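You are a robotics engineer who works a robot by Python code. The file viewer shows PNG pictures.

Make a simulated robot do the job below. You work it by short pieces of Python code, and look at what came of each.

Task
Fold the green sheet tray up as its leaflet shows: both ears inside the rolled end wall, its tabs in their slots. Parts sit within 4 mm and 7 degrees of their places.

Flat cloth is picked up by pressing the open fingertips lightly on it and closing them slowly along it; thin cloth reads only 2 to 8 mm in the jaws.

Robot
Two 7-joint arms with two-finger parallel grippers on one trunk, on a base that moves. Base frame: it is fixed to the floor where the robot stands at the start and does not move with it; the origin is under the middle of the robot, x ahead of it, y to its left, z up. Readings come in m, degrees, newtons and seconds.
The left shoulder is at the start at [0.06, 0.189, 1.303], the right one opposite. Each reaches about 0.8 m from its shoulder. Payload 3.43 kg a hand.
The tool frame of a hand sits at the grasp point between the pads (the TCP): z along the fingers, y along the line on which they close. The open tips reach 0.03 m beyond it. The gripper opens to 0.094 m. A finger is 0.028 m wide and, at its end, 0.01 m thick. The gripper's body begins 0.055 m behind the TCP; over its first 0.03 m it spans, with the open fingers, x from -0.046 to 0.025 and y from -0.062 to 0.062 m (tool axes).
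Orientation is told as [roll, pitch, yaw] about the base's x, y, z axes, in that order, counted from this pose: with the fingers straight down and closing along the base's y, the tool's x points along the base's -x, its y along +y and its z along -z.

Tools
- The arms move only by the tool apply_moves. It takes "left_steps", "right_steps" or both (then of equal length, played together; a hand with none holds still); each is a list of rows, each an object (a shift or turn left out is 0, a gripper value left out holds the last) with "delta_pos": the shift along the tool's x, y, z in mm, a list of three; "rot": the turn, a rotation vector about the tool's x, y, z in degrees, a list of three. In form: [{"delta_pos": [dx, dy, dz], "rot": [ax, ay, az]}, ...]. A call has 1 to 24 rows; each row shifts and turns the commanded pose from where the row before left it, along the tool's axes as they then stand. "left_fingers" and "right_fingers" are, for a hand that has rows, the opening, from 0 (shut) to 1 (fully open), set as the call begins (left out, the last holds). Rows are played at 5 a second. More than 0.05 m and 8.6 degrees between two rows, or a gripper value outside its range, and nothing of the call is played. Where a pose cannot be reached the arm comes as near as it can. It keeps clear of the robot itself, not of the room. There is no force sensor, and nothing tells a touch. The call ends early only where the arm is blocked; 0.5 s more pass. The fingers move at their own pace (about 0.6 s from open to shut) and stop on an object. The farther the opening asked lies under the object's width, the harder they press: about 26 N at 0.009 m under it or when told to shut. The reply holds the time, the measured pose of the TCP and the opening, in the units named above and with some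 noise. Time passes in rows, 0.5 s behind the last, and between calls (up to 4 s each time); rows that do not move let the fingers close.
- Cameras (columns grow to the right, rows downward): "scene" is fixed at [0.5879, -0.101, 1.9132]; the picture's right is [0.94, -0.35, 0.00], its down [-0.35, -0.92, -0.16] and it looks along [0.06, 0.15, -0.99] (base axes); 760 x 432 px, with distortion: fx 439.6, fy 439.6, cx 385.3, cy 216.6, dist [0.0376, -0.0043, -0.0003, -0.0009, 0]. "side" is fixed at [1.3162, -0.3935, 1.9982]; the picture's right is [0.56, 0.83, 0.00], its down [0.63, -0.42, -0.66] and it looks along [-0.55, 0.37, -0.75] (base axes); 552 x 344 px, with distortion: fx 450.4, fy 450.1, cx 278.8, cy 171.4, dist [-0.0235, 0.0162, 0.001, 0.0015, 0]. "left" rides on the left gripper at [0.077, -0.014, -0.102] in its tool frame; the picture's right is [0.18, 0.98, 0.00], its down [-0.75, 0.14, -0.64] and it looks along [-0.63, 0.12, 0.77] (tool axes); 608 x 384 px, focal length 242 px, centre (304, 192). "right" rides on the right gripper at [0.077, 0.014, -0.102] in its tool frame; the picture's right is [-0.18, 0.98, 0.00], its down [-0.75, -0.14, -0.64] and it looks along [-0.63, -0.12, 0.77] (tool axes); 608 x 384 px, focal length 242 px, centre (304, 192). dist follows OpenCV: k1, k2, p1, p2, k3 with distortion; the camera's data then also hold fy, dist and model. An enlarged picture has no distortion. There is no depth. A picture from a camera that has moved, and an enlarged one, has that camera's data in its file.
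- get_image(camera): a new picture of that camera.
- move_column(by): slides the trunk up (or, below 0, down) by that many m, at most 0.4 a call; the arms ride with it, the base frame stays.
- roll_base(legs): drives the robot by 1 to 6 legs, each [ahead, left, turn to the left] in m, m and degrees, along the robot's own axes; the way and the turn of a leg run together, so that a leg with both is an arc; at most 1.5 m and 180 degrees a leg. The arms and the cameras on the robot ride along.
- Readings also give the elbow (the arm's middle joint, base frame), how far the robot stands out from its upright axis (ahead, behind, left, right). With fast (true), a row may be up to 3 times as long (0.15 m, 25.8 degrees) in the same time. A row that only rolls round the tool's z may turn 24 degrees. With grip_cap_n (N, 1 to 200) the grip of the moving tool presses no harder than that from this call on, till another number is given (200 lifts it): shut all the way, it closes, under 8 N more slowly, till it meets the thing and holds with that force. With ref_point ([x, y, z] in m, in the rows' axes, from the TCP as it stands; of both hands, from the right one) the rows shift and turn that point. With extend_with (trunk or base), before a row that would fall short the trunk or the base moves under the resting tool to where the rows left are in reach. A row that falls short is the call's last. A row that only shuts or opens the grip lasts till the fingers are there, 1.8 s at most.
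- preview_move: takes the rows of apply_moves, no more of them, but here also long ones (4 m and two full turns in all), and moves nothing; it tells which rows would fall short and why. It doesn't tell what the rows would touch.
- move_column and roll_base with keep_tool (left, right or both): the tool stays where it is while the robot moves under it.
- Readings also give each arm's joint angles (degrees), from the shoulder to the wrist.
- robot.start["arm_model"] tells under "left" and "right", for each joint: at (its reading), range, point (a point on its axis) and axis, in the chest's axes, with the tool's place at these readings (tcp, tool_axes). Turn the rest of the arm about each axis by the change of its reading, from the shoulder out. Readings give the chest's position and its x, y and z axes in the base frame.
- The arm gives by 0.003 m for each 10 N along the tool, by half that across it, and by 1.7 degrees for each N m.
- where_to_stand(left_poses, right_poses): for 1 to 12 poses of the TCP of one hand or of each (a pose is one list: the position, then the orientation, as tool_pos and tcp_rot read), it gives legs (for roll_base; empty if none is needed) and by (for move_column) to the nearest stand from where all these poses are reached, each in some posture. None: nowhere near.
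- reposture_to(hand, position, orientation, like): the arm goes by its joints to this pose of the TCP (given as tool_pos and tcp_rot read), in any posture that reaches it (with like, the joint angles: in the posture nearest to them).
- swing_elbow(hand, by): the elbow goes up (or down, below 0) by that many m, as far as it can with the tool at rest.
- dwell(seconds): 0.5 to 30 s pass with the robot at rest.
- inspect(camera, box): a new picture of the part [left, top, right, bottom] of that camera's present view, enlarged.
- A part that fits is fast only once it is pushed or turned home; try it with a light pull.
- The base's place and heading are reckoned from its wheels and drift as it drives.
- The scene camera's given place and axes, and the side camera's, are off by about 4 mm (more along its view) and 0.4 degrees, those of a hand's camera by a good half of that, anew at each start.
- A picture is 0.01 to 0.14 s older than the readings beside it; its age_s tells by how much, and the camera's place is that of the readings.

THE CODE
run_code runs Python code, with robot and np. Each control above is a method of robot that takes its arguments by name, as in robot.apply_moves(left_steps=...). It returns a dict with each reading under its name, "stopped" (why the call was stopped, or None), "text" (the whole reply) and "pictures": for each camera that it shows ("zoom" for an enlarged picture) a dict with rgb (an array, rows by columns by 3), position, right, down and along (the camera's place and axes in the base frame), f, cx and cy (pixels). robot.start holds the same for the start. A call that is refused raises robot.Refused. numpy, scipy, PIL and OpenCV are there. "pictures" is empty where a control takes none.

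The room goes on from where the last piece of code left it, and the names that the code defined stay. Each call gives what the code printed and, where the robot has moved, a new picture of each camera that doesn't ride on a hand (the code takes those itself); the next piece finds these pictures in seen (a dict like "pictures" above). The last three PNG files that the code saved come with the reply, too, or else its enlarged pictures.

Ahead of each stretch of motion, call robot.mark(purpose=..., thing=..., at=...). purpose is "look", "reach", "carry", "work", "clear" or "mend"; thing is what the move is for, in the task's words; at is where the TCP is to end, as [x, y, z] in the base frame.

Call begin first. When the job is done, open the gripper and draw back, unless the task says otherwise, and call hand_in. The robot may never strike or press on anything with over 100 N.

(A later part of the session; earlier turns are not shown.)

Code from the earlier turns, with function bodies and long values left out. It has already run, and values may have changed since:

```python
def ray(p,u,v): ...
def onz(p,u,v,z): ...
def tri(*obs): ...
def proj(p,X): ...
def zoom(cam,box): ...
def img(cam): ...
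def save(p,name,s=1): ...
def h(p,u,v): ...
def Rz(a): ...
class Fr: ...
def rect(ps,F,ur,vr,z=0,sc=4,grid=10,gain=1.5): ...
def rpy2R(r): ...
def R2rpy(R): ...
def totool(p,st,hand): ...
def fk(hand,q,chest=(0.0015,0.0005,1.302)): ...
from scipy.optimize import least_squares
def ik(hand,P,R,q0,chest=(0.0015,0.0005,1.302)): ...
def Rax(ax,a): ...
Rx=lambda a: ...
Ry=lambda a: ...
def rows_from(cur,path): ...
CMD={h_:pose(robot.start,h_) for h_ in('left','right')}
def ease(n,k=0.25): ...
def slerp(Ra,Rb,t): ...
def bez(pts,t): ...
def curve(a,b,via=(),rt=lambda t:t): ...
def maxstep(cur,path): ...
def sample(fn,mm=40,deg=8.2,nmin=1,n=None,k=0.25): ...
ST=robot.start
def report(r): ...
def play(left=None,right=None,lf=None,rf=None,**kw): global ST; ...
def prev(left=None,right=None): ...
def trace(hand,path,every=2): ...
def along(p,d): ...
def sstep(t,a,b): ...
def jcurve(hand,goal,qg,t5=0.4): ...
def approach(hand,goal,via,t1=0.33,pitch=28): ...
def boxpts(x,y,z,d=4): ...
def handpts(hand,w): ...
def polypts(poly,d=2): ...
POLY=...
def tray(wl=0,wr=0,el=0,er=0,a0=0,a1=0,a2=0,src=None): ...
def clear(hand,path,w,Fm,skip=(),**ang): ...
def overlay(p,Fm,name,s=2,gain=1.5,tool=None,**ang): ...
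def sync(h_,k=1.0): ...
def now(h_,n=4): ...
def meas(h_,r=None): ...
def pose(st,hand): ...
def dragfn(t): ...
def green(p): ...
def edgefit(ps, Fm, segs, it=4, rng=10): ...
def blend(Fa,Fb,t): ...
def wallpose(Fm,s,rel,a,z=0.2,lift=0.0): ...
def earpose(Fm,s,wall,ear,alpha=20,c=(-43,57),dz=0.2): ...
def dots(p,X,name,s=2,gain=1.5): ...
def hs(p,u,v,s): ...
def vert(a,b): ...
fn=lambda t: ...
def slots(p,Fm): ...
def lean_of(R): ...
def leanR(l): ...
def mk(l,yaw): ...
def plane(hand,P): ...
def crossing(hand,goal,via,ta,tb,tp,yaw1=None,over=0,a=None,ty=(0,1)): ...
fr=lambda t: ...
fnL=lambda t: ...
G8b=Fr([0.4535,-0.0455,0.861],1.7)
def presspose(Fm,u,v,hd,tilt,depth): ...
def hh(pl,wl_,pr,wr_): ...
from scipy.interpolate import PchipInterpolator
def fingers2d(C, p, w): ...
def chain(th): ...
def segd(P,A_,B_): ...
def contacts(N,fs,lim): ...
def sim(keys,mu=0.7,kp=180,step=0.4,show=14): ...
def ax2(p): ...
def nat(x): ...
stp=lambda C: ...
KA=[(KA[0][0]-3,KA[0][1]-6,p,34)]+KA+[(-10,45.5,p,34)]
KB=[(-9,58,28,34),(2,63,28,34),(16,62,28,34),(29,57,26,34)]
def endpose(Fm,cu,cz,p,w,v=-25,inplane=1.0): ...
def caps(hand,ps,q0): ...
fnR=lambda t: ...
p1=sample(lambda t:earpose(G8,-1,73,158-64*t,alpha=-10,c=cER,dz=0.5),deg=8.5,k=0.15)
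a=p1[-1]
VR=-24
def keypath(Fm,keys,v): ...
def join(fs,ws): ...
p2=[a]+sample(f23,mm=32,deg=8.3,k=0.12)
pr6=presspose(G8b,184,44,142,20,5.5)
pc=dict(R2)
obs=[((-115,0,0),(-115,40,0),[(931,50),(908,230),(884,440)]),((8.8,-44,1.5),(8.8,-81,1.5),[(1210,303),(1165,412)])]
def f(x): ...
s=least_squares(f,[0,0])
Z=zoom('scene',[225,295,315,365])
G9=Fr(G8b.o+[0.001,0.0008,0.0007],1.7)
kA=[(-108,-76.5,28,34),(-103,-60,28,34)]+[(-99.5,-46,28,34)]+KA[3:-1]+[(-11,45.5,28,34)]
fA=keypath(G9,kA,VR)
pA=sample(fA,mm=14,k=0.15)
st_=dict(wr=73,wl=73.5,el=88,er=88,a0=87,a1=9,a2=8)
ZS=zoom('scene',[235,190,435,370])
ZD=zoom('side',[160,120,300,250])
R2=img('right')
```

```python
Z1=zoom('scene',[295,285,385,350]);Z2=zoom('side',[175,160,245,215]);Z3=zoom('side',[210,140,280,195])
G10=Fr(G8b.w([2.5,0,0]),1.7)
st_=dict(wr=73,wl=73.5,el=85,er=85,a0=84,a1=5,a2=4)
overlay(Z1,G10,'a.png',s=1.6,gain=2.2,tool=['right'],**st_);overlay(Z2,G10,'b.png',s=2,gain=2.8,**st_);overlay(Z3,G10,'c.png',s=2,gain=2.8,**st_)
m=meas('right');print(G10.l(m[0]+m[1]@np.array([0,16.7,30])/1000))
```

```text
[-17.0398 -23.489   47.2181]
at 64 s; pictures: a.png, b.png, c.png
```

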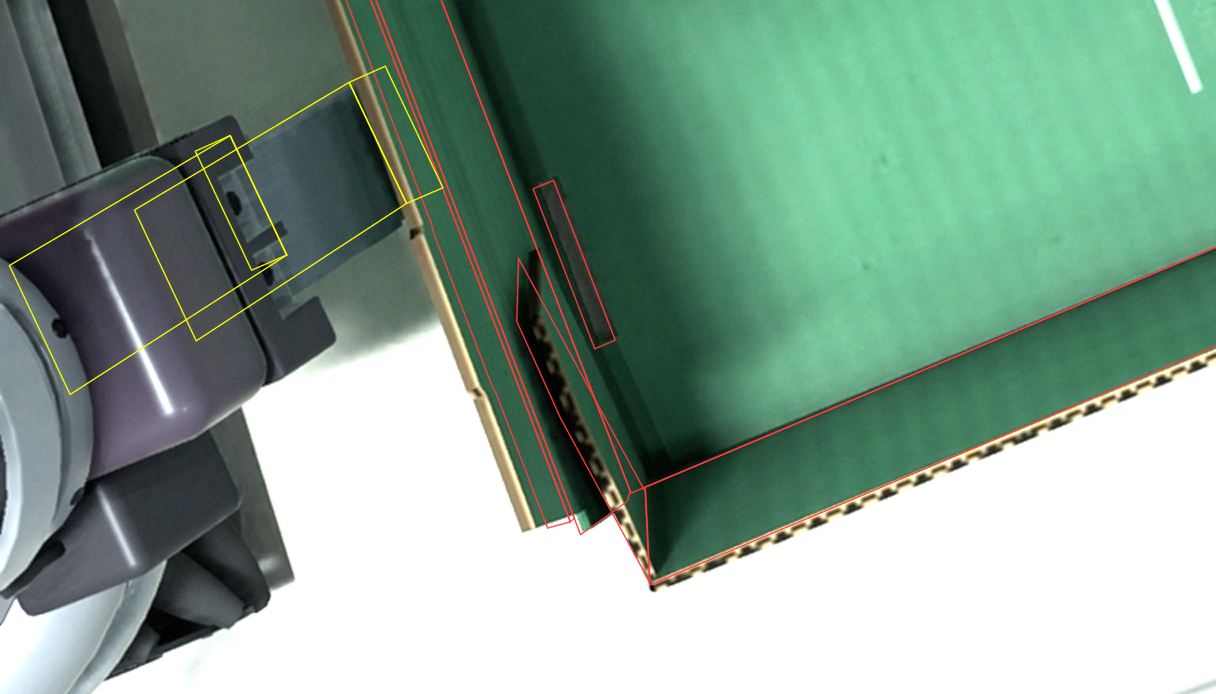

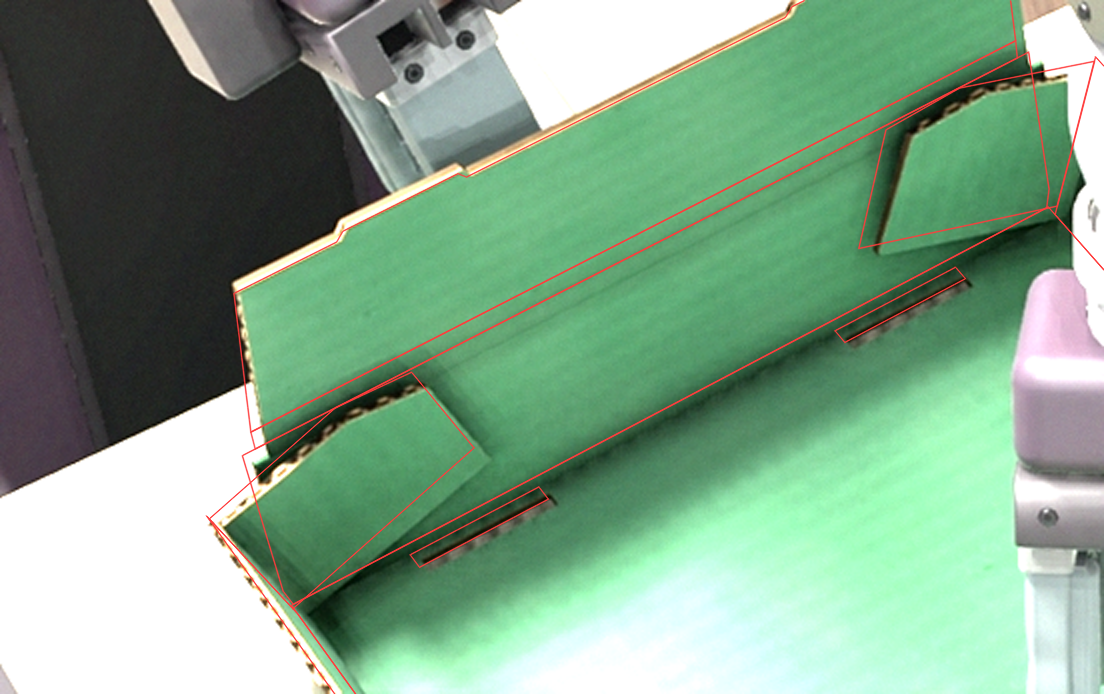

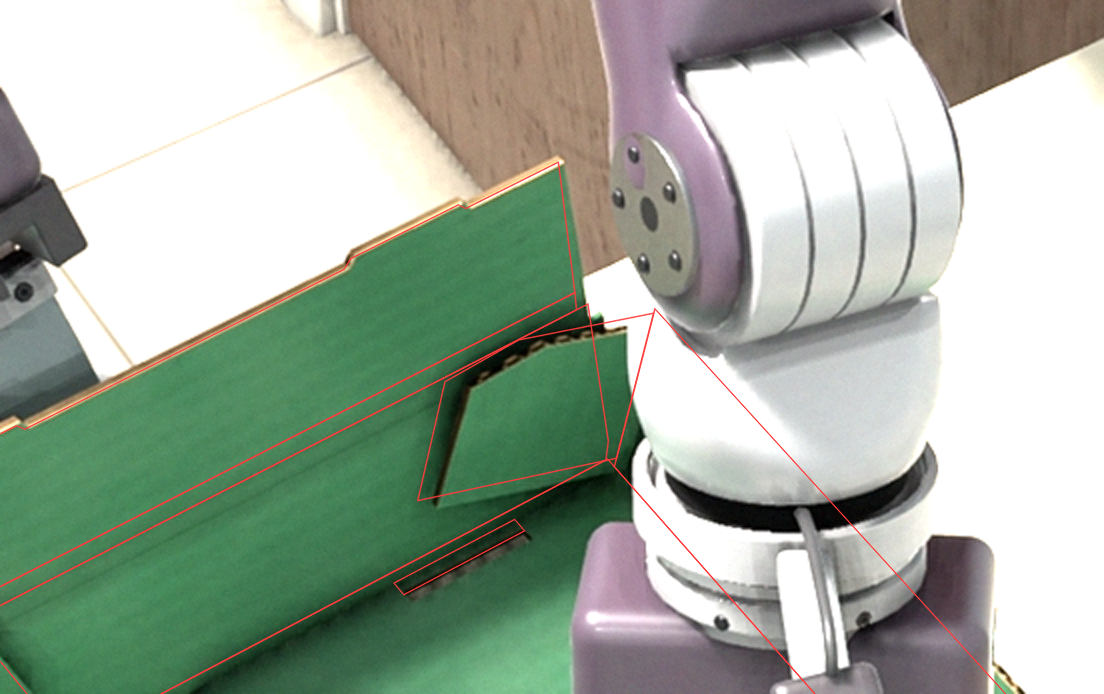

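```python
G11=Fr(G10.o+[0,0.0008,0.0007],1.7)
kB=[(-12.5,45.5,28,34),(-9,58,28,34),(2,65.5,28,34),(16,65,28,34),(28,58,26,34)]
fB=keypath(G11,kB,VR);pB=sample(fB,mm=8,k=0.15);print(len(pB),maxstep(CMD['right'],pB))
robot.mark(purpose='work',thing='inner flap of the end wall',at=[float(x) for x in pB[-1][0]])
r=play(right=pB)
st_=dict(wr=85,wl=85,el=90,er=90,a0=88,a1=55,a2=40)
Z1=zoom('scene',[275,215,405,350]);Z2=zoom('side',[170,140,280,220])
overlay(Z1,G10,'a.png',s=1.6,gain=2.0,tool=['right'],**st_);overlay(Z2,G10,'b.png',s=2,gain=2.5,**st_)
R2=img('right');overlay(R2,G10,'c.png',s=2,gain=1.6,**st_)
m=meas('right');print(G10.l(m[0]+m[1]@np.array([0,16.7,30])/1000))
```

```text
8 (np.float64(7.72732009243843), np.float64(1.1007781575910232))
left [0.6295 0.0091 0.897 ] [-0.2, 20.7, 143.7] err mm [ 1.6 -0.9  6.8] deg [-0.3 -0.7  0. ] w 0.062 q [-15.0, 92.5, 1.0, 41.6, 16.6, 26.4, 145.0]
right [ 0.4502 -0.0728  0.9414] [25.9, 5.7, -86.0] err mm [-5.7 -0.7  1. ] deg [-0.2  0.3 -0.5] w 0.0329 q [-16.9, 30.6, 68.5, 70.0, 2.0, -15.5, 102.1]
t 66.3 chest [-0.001, -0.0006, 1.306] stopped None
[ 21.3571 -24.0246  60.8335]
at 67 s; pictures: scene, side, a.png, b.png, c.png
```

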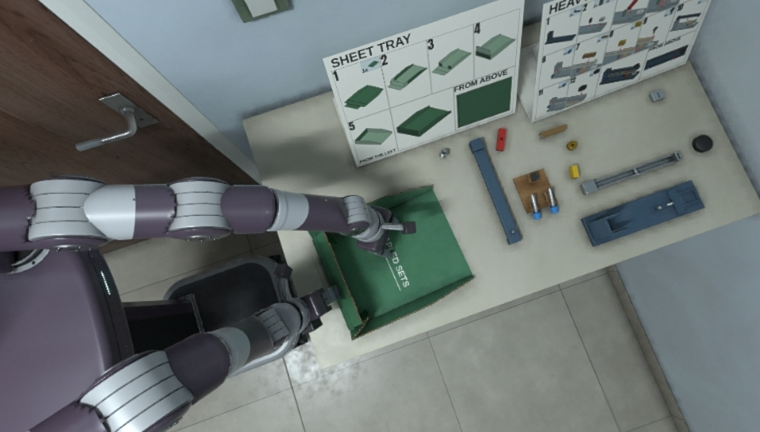

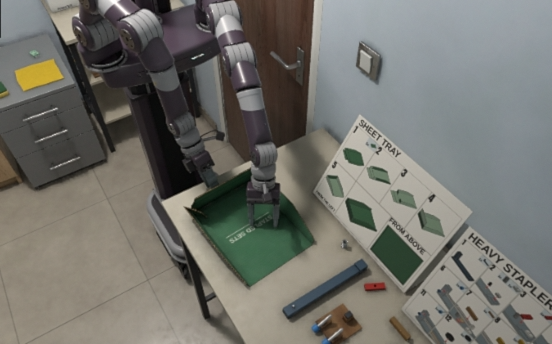

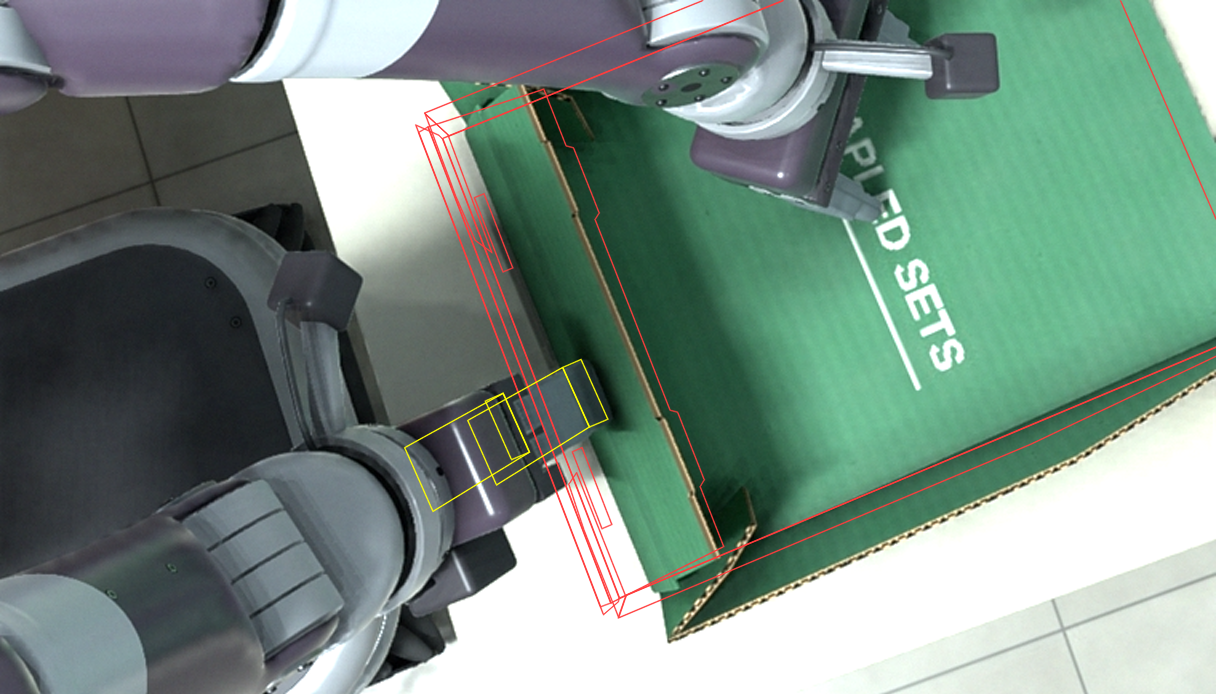

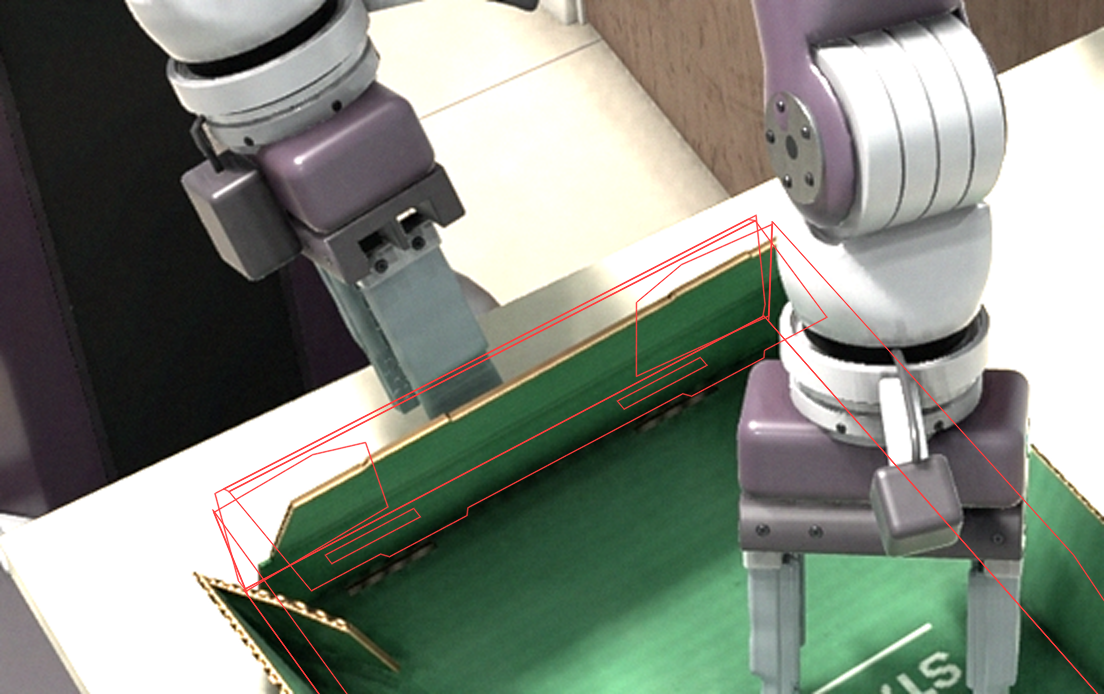

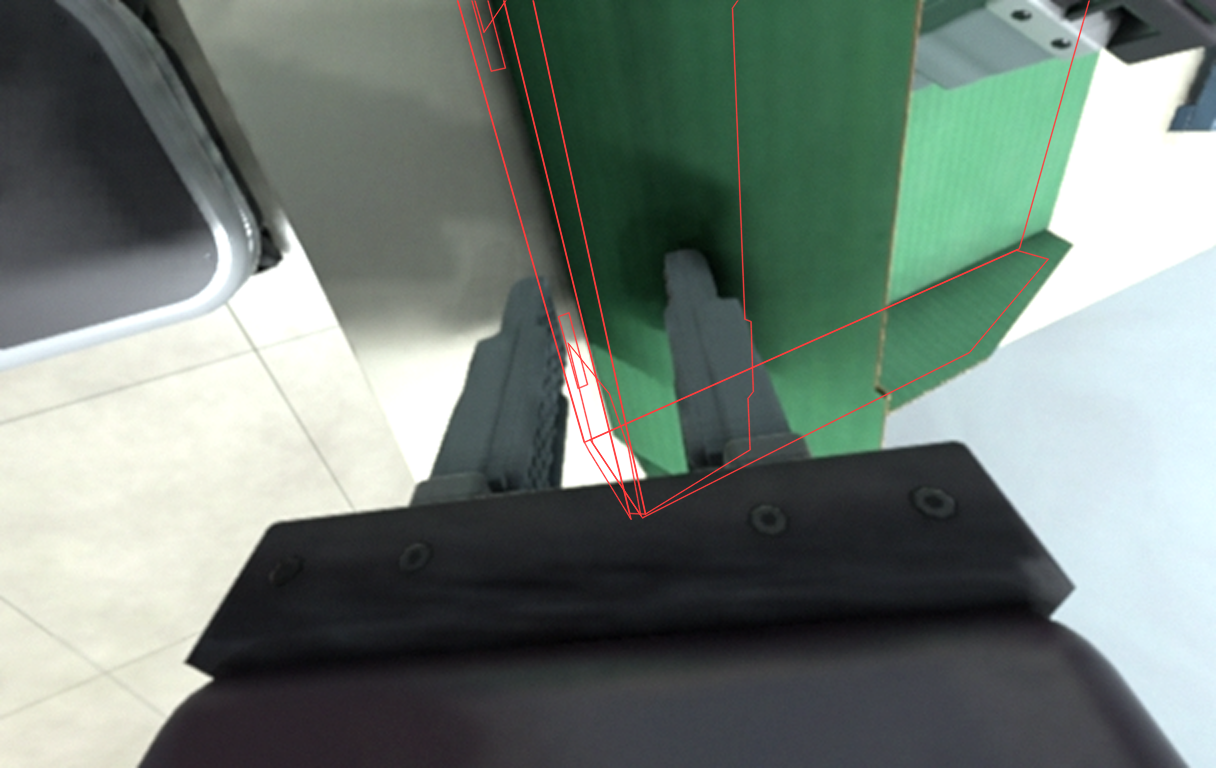

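```python
ZS=zoom('scene',[260,170,490,360]);ZD=zoom('side',[165,140,325,295])
save(np.clip(ZS['rgb']*1.8,0,255).astype(np.uint8),'a.png',1.7);save(np.clip(ZD['rgb']*2.2,0,255).astype(np.uint8),'b.png',2.2)
Z1=zoom('scene',[310,285,400,350]);save(np.clip(Z1['rgb']*2.,0,255).astype(np.uint8),'c.png',1.6)
```

```text
at 67 s; pictures: a.png, b.png, c.png
```

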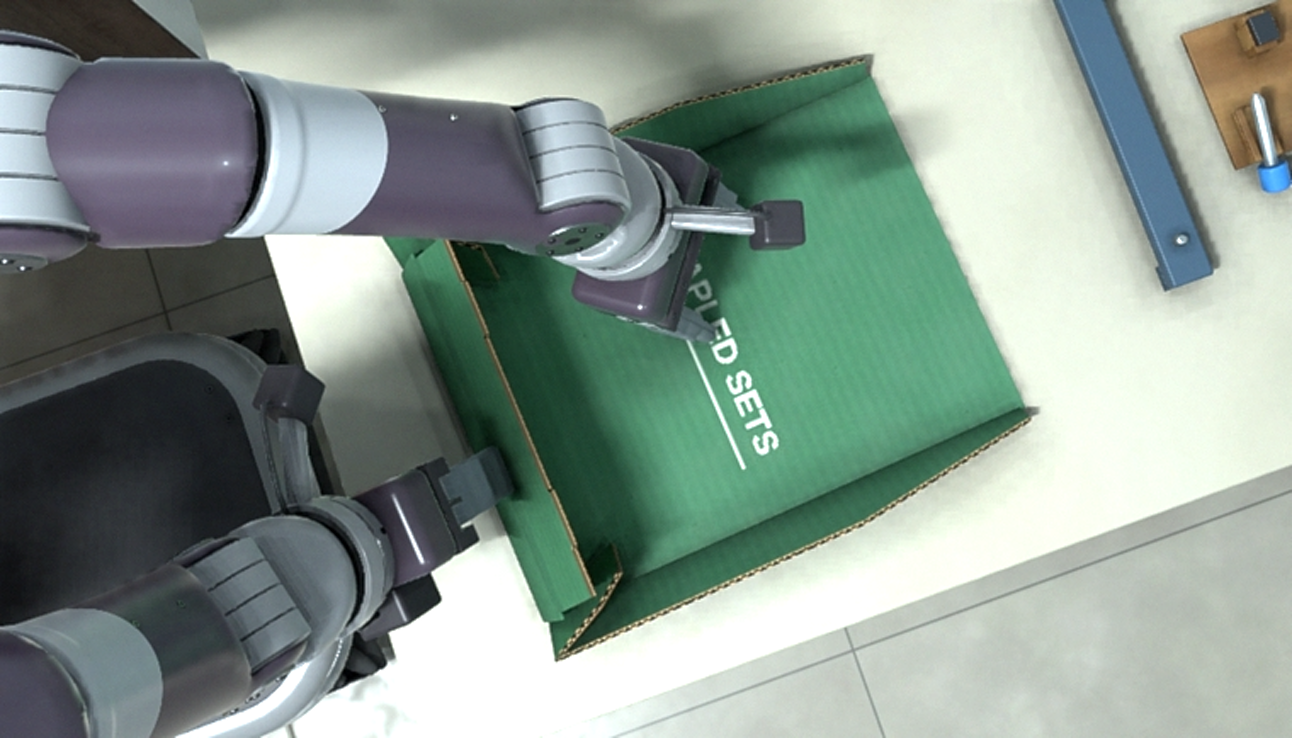

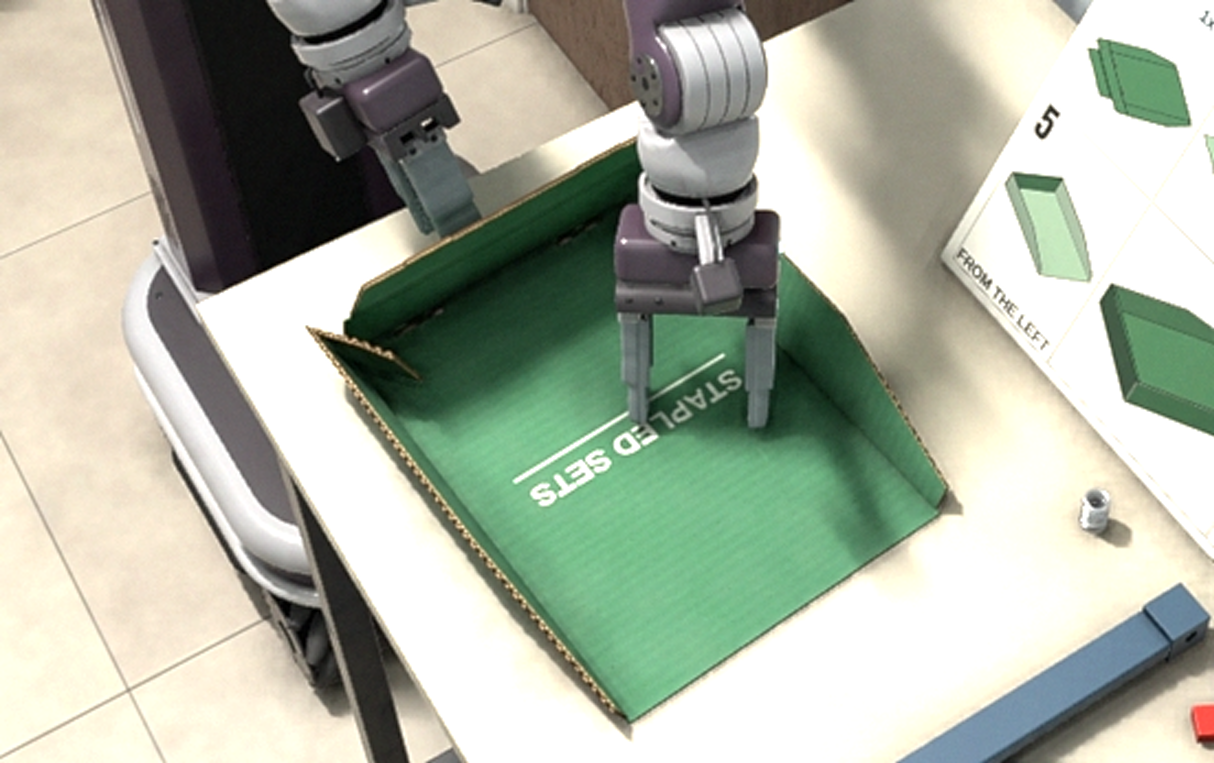

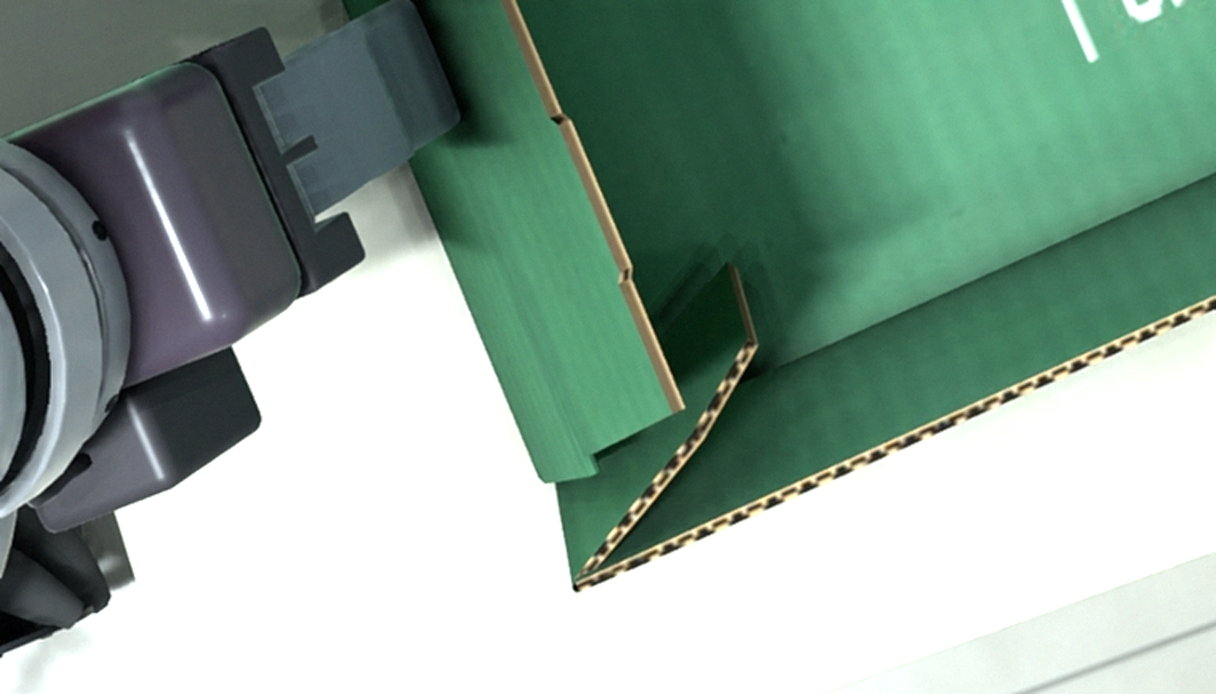

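```python
def pk(p,u,v,s): return (p,(u+.5)/s-.5,(v+.5)/s-.5)
def fitstate(obs,Fm,st0,free,prior=0.02):
    def f(x):
        Fx=Fr(Fm.o+[x[0]/1000,x[1]/1000,0],Fm.yaw+x[2]);s=dict(st0);s.update(dict(zip(free,x[3:])));T=tray(src=POLY,**s);o=[]
        for (name,i),(p,u,v) in obs:
            X=Fx.w(T[name][i]);d=(X-p['position'])@p['along'];o+=list((proj(p,X)[0]-[u,v])*d/p['f']*1000)
        return np.r_[o,prior*(x[3:]-[st0[k] for k in free])]
    s=least_squares(f,np.r_[0,0,0,[st0[k] for k in free]].astype(float));x=s.x;S=dict(st0);S.update({k:round(float(v),1) for k,v in zip(free,x[3:])})
    Fx=Fr(Fm.o+[x[0]/1000,x[1]/1000,0],Fm.yaw+x[2]);print(Fx.o,round(Fx.yaw,2),S,np.round(s.fun[:2*len(obs)],1));return Fx,S
obs=[(('base',1),pk(ZS,1024,407,1.7)),(('base',2),pk(ZS,873,76,1.7)),(('wallR',2),pk(ZS,1030,419,1.7)),(('wallL',2),pk(ZS,866,60,1.7)),
(('wallR',4),pk(Z1,577,586,1.6)),(('earR',3),pk(Z1,753,343,1.6)),(('earR',4),pk(Z1,732,264,1.6)),(('flap',1),pk(Z1,678,410,1.6)),(('outer',2),pk(Z1,592,473,1.6)),(('outer',0),pk(Z1,545,478,1.6)),
(('wallR',4),pk(ZD,309,327,2.2)),(('flap',1),pk(ZD,359,291,2.2)),(('wallL',3),pk(ZD,843,320,2.2)),(('earR',4),pk(ZD,421,378,2.2))]
G12,S12=fitstate(obs,G10,dict(wr=65,wl=65,el=140,er=140,a0=108,a1=3,a2=3),['wr','wl','er','a0','a1','a2'])
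print(G10.l(G12.o));m=meas('right');print(G12.l(m[0]+m[1]@np.array([0,16.5,30])/1000))
```

```text
[ 0.4703 -0.0476  0.861 ] 2.77 {'wr': 68.2, 'wl': 64.5, 'el': 140, 'er': 151.2, 'a0': 105.5, 'a1': -44.2, 'a2': 61.7} [ 1.3 -0.2  0.3 -0.2  1.4 -0.2  0.4 -0.2  0.1 -0.5 -0.3 -0.5 -0.2 -0.
  0.6  0.2 -0.   0.2 -0.3 -1.2 -2.7 -1.8  0.4 -0.7 -0.4 -1.7 -0.6  0.5]
[14.2165 -2.635   0.    ]
[  6.5602 -21.5145  60.7466]
at 67 s; pictures: none, as the robot has not moved
```

```python
G13=Fr(G12.w([-1.5,0,0.7]),2.7)
c0=G13.l(CMD['right'][0]+CMD['right'][1]@np.array([0,17,30])/1000);print(c0)
def keypath2(Fm,keys):
    keys=np.array(keys,float);s=np.r_[0,np.cumsum(np.linalg.norm(np.diff(keys,axis=0),axis=1))];ip=PchipInterpolator(s/s[-1],keys)
    return lambda t:(lambda k:endpose(Fm,*k[:4],v=k[4]))(ip(t))
kC=[(c0[0],c0[2]-1,26,34,c0[1]),(0,64,27,34,-23),(-5,80,28,34,-25),(2,94,28,34,-26),(18,94,28,34,-26)]
pC=sample(keypath2(G13,kC),mm=10,k=0.15);print(len(pC),maxstep(CMD['right'],pC))
robot.mark(purpose='mend',thing='inner flap of the end wall',at=[float(x) for x in pC[-1][0]])
r=play(right=pC)
def look(Fm,st,n=('a.png','b.png','c.png')):
    global Z1,Z2,Z3
    Z1=zoom('scene',[300,280,400,352]);Z2=zoom('side',[175,140,275,225]);Z3=zoom('scene',[280,205,420,350])
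    overlay(Z1,Fm,n[0],s=1.6,gain=2.0,tool=['right'],**st);overlay(Z2,Fm,n[1],s=2,gain=2.5,**st);overlay(Z3,None,n[2],s=1.6,gain=2.0)
    m=meas('right');print('tip',Fm.l(m[0]+m[1]@np.array([0,ST['right_gripper_width']*500,30])/1000))
look(G13,dict(wr=73,wl=73,el=92,er=92,a0=90,a1=20,a2=15))
```

```text
[ 14.3463 -20.7909  59.4302]
9 (np.float64(9.386427966851938), np.float64(0.9410920797872894))
left [0.6307 0.0095 0.8976] [-0.2, 20.5, 143.7] err mm [ 2.9 -0.5  7.4] deg [-0.3 -0.6  0. ] w 0.062 q [-15.0, 92.1, 1.1, 42.0, 16.5, 26.3, 145.1]
right [ 0.4559 -0.0767  0.975 ] [27.7, 5.1, -84.4] err mm [-2.6  0.7 -0.3] deg [-0.2  0.4 -0. ] w 0.0334 q [-16.1, 23.4, 68.6, 75.1, 1.5, -15.3, 100.3]
t 68.7 chest [0.0007, -0.0004, 1.3058] stopped None
tip [ 14.4042 -25.2779  94.645 ]
at 69 s; pictures: scene, side, a.png, b.png, c.png
```

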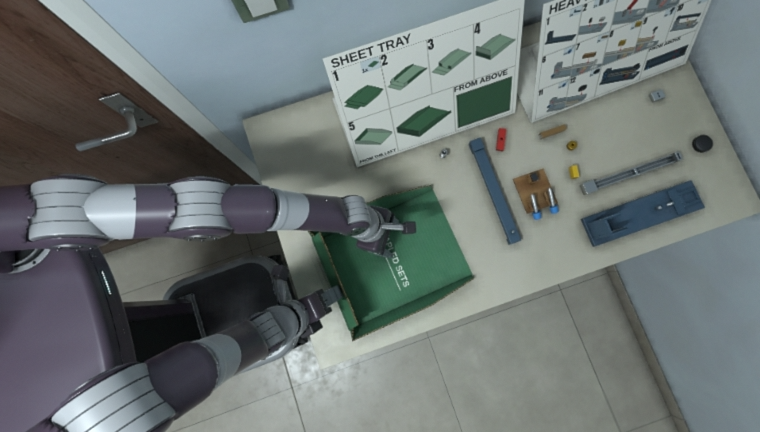

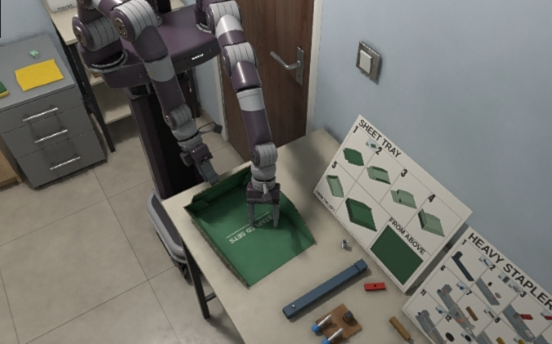

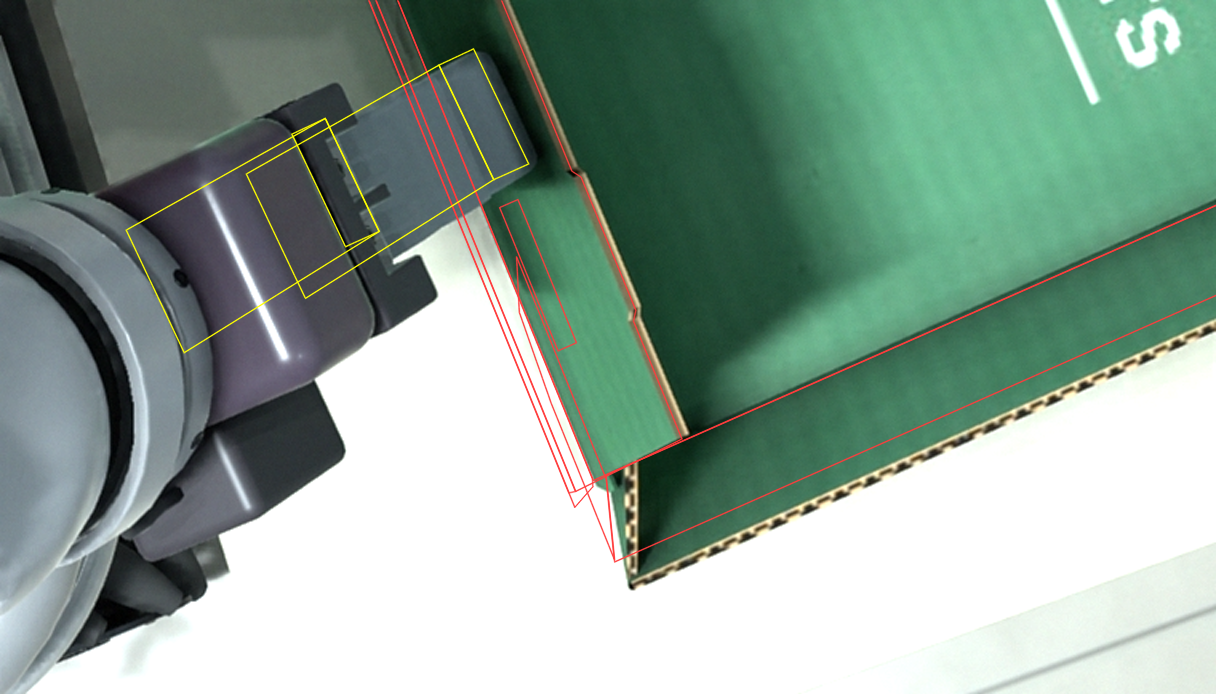

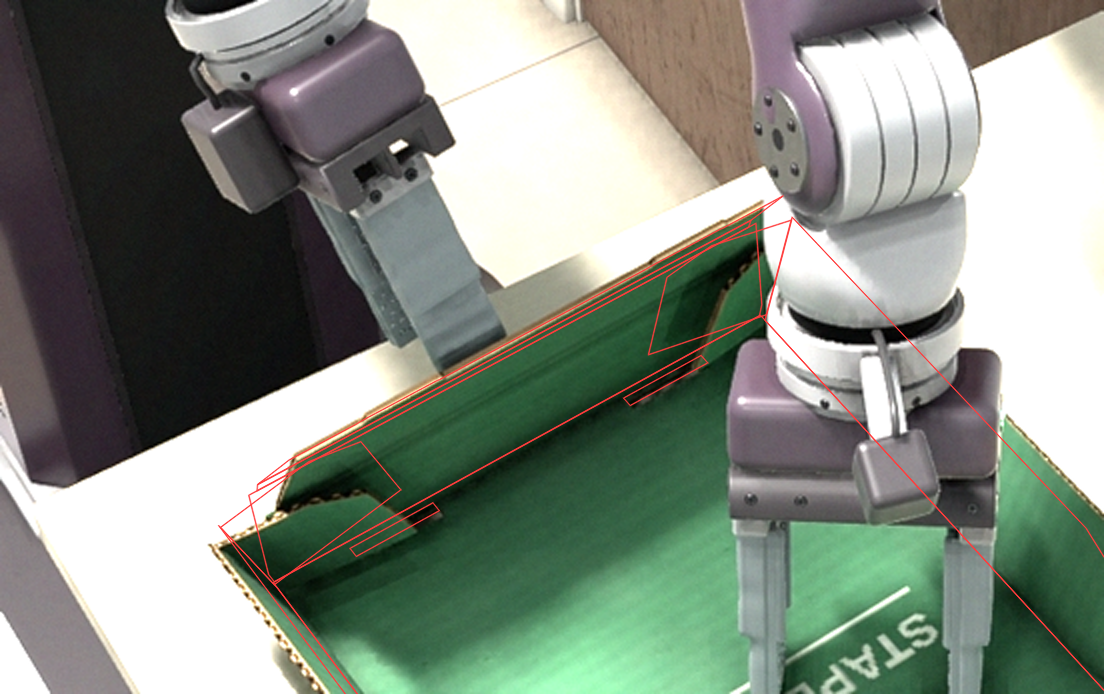

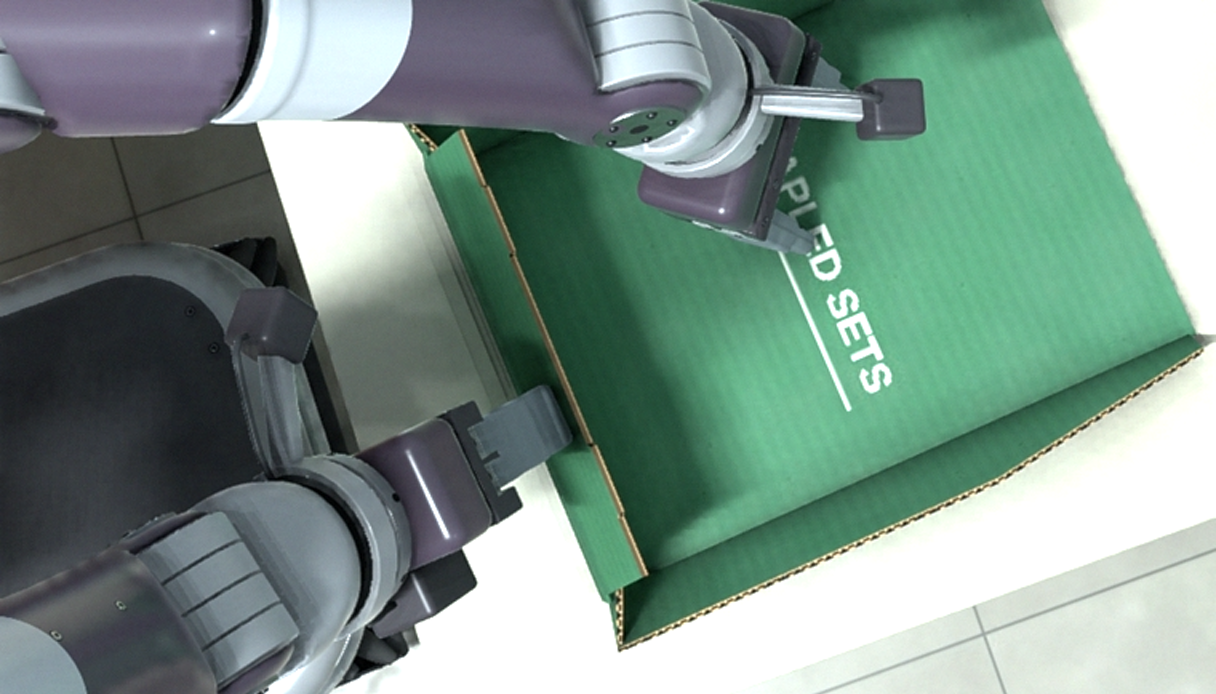

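```python
G13=Fr(G12.w([-0.5,0,0.7]),2.7)
kD=[(17,94,28,34,-26),(21.5,88.5,28,34,-26),(24.5,82,28,34,-26)]
pD=sample(keypath2(G13,kD),n=3,k=0.2)
robot.mark(purpose='work',thing='inner flap of the end wall',at=[float(x) for x in pD[-1][0]])
r=play(right=pD)
look(G13,dict(wr=70,wl=70,el=95,er=95,a0=90,a1=32,a2=19))
```

```text
left [0.6301 0.0095 0.8971] [-0.2, 20.5, 143.7] err mm [ 2.3 -0.5  7. ] deg [-0.3 -0.6  0. ] w 0.062 q [-15.0, 92.2, 1.1, 41.9, 16.5, 26.4, 145.1]
right [ 0.466  -0.0756  0.9664] [28.8, 5.1, -84.4] err mm [-0.1  1.5  3. ] deg [-0.1 -0.6  0.1] w 0.0342 q [-15.9, 26.6, 68.0, 72.2, 1.7, -15.9, 99.8]
t 69.9 chest [0.0004, -0.0004, 1.3058] stopped None
tip [ 24.1838 -24.5482  86.6422]
at 70 s; pictures: scene, side, a.png, b.png, c.png
```

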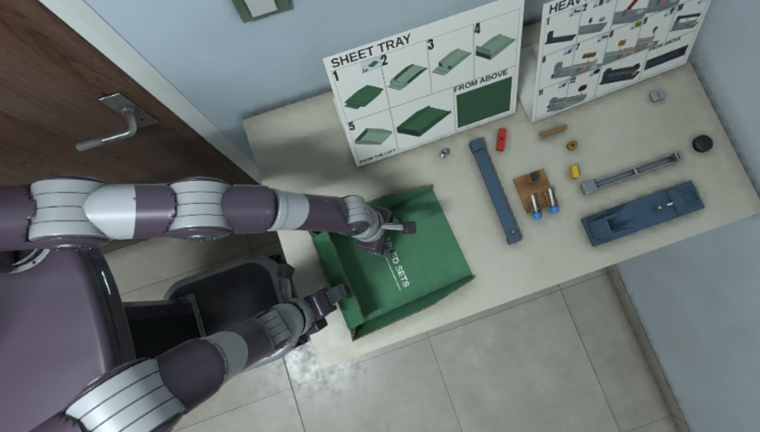

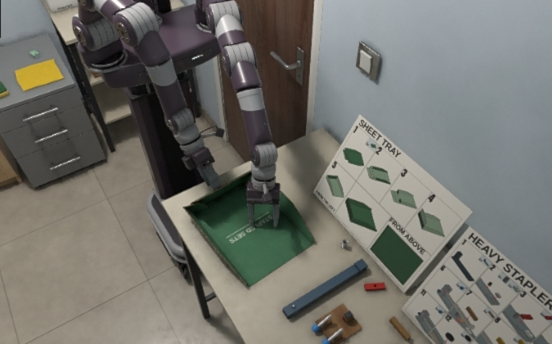

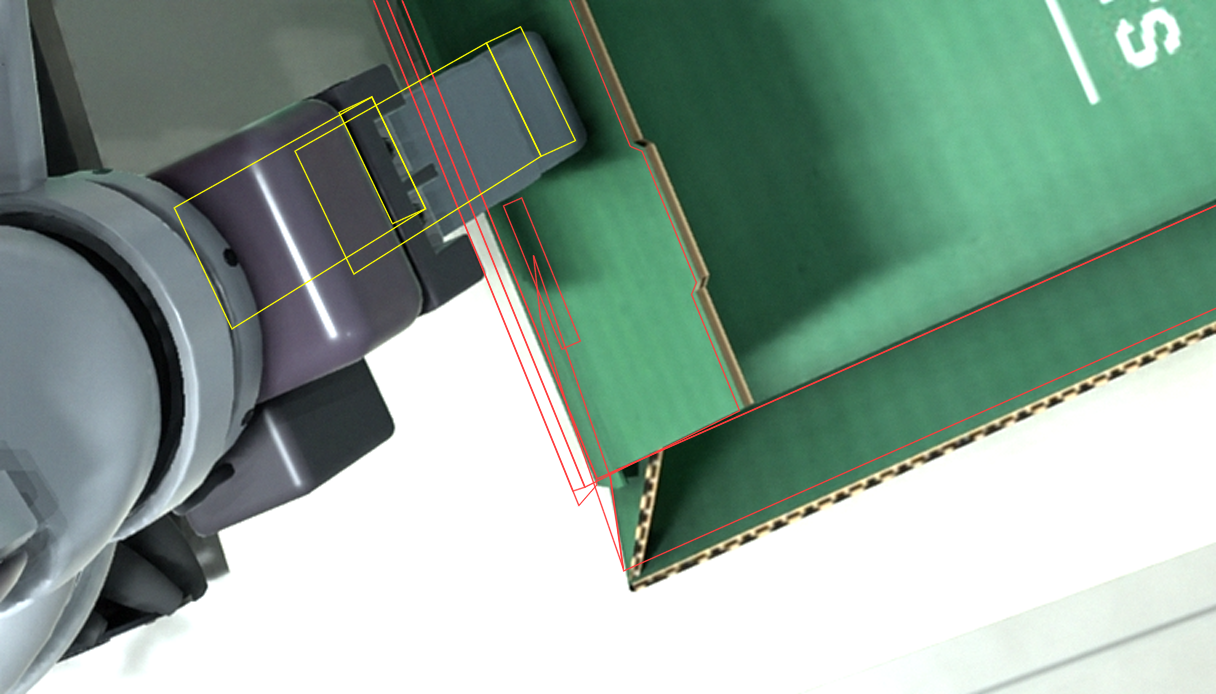

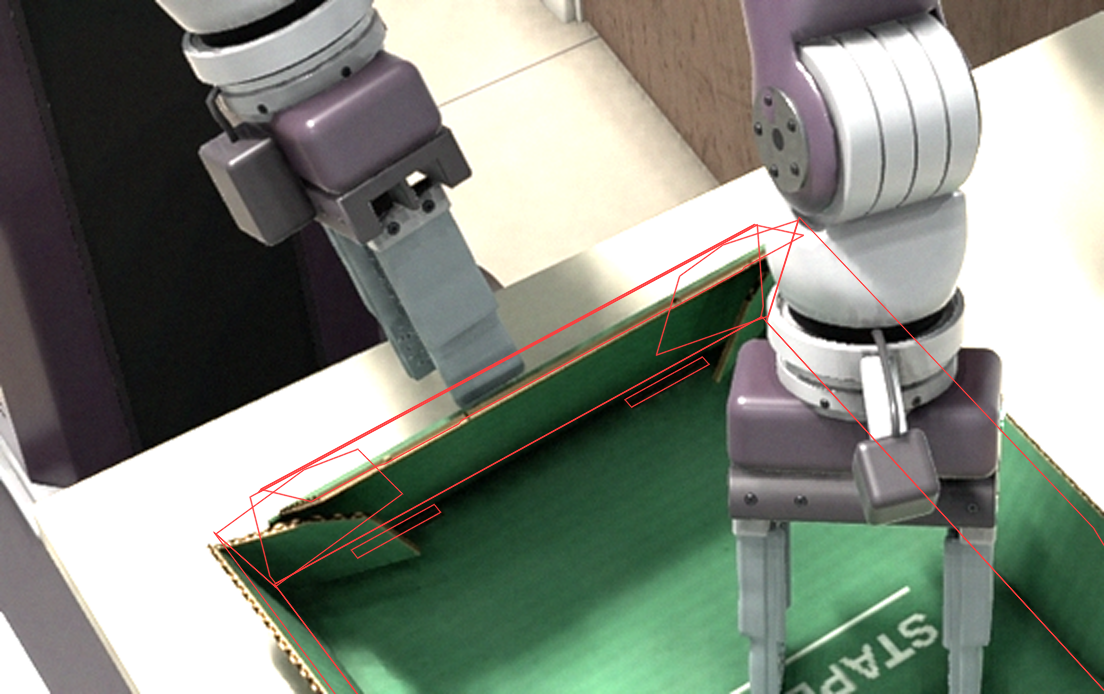

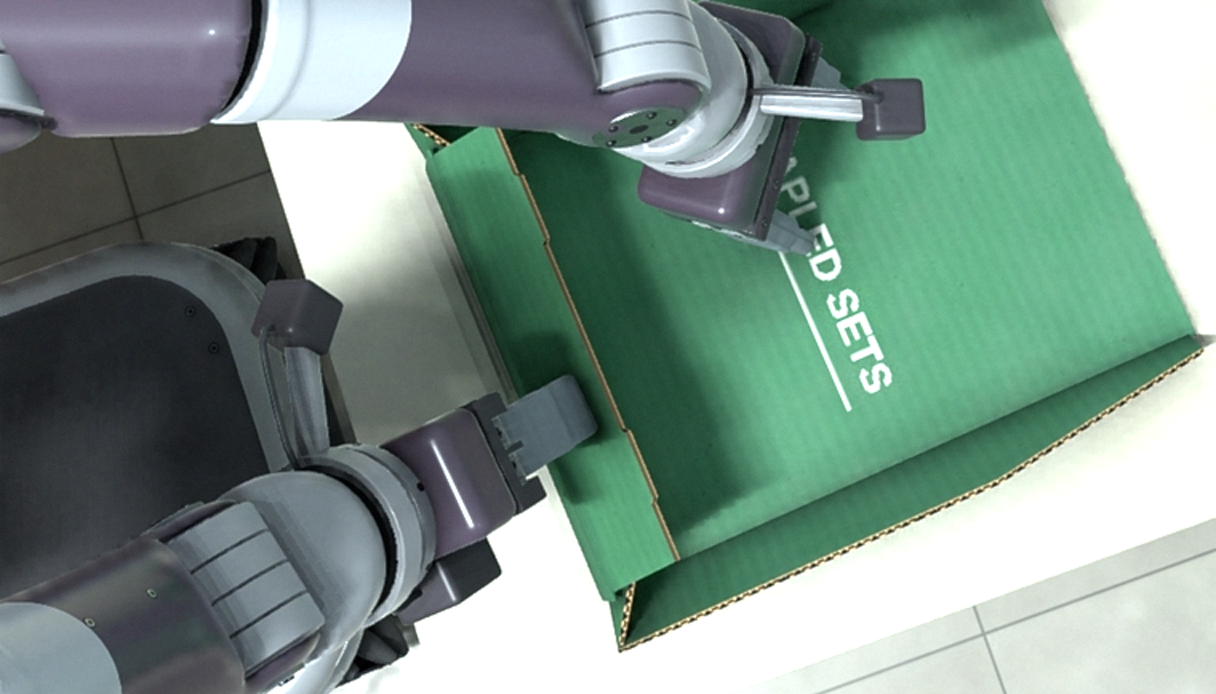

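```python
obs=[(('base',1),pk(Z3,1194,337,1.6)),(('wallR',2),pk(Z3,1201,349,1.6)),(('wallR',3),pk(Z3,995,478,1.6)),
(('wallR',4),pk(Z1,632,587,1.6)),(('flap',1),pk(Z1,748,404,1.6)),(('flap',3),pk(Z1,706,277,1.6)),(('flap',4),pk(Z1,650,145,1.6)),(('outer',2),pk(Z1,620,486,1.6)),
(('outer',3),pk(Z3,436,150,1.6)),(('flap',8),pk(Z3,520,175,1.6)),(('flap',7),pk(Z3,546,241,1.6)),
(('wallR',4),pk(Z2,212-8,545-8,2)),(('earR',4),pk(Z2,420-8,553-8,2)),(('earR',3),pk(Z2,372-8,519-8,2)),(('flap',1),pk(Z2,313-8,503-8,2)),(('earL',4),pk(Z2,719-8,380-8,2))]
G14,S14=fitstate(obs,G12,dict(wr=68,wl=66,el=120,er=120,a0=98,a1=24,a2=15),['wr','er','el','a0','a1','a2'],prior=0.1)
Z4=zoom('scene',[335,305,385,345]);overlay(Z4,None,'a.png',s=1.6,gain=2.2)
Z5=zoom('right',[250,60,470,250]);overlay(Z5,None,'b.png',s=2,gain=2.2)
Z6=zoom('left',[440,190,608,370]);overlay(Z6,None,'c.png',s=2,gain=2.5)
```

```text
[ 0.4683 -0.0477  0.861 ] 2.81 {'wr': 66.1, 'wl': 66, 'el': 119.8, 'er': 121.4, 'a0': 103.3, 'a1': 16.2, 'a2': 8.2} [-0.3 -1.3  0.3  0.7  0.3  1.4 -1.7 -0.3  0.1  0.7 -0.8  0.5 -0.6  0.4
  1.3 -0.6 -1.9 -0.4  0.3  0.6  0.5 -0.7  0.3  0.2  0.7  0.9 -0.2 -0.9
  2.6 -0.2 -1.7  3.3]
at 70 s; pictures: a.png, b.png, c.png
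```

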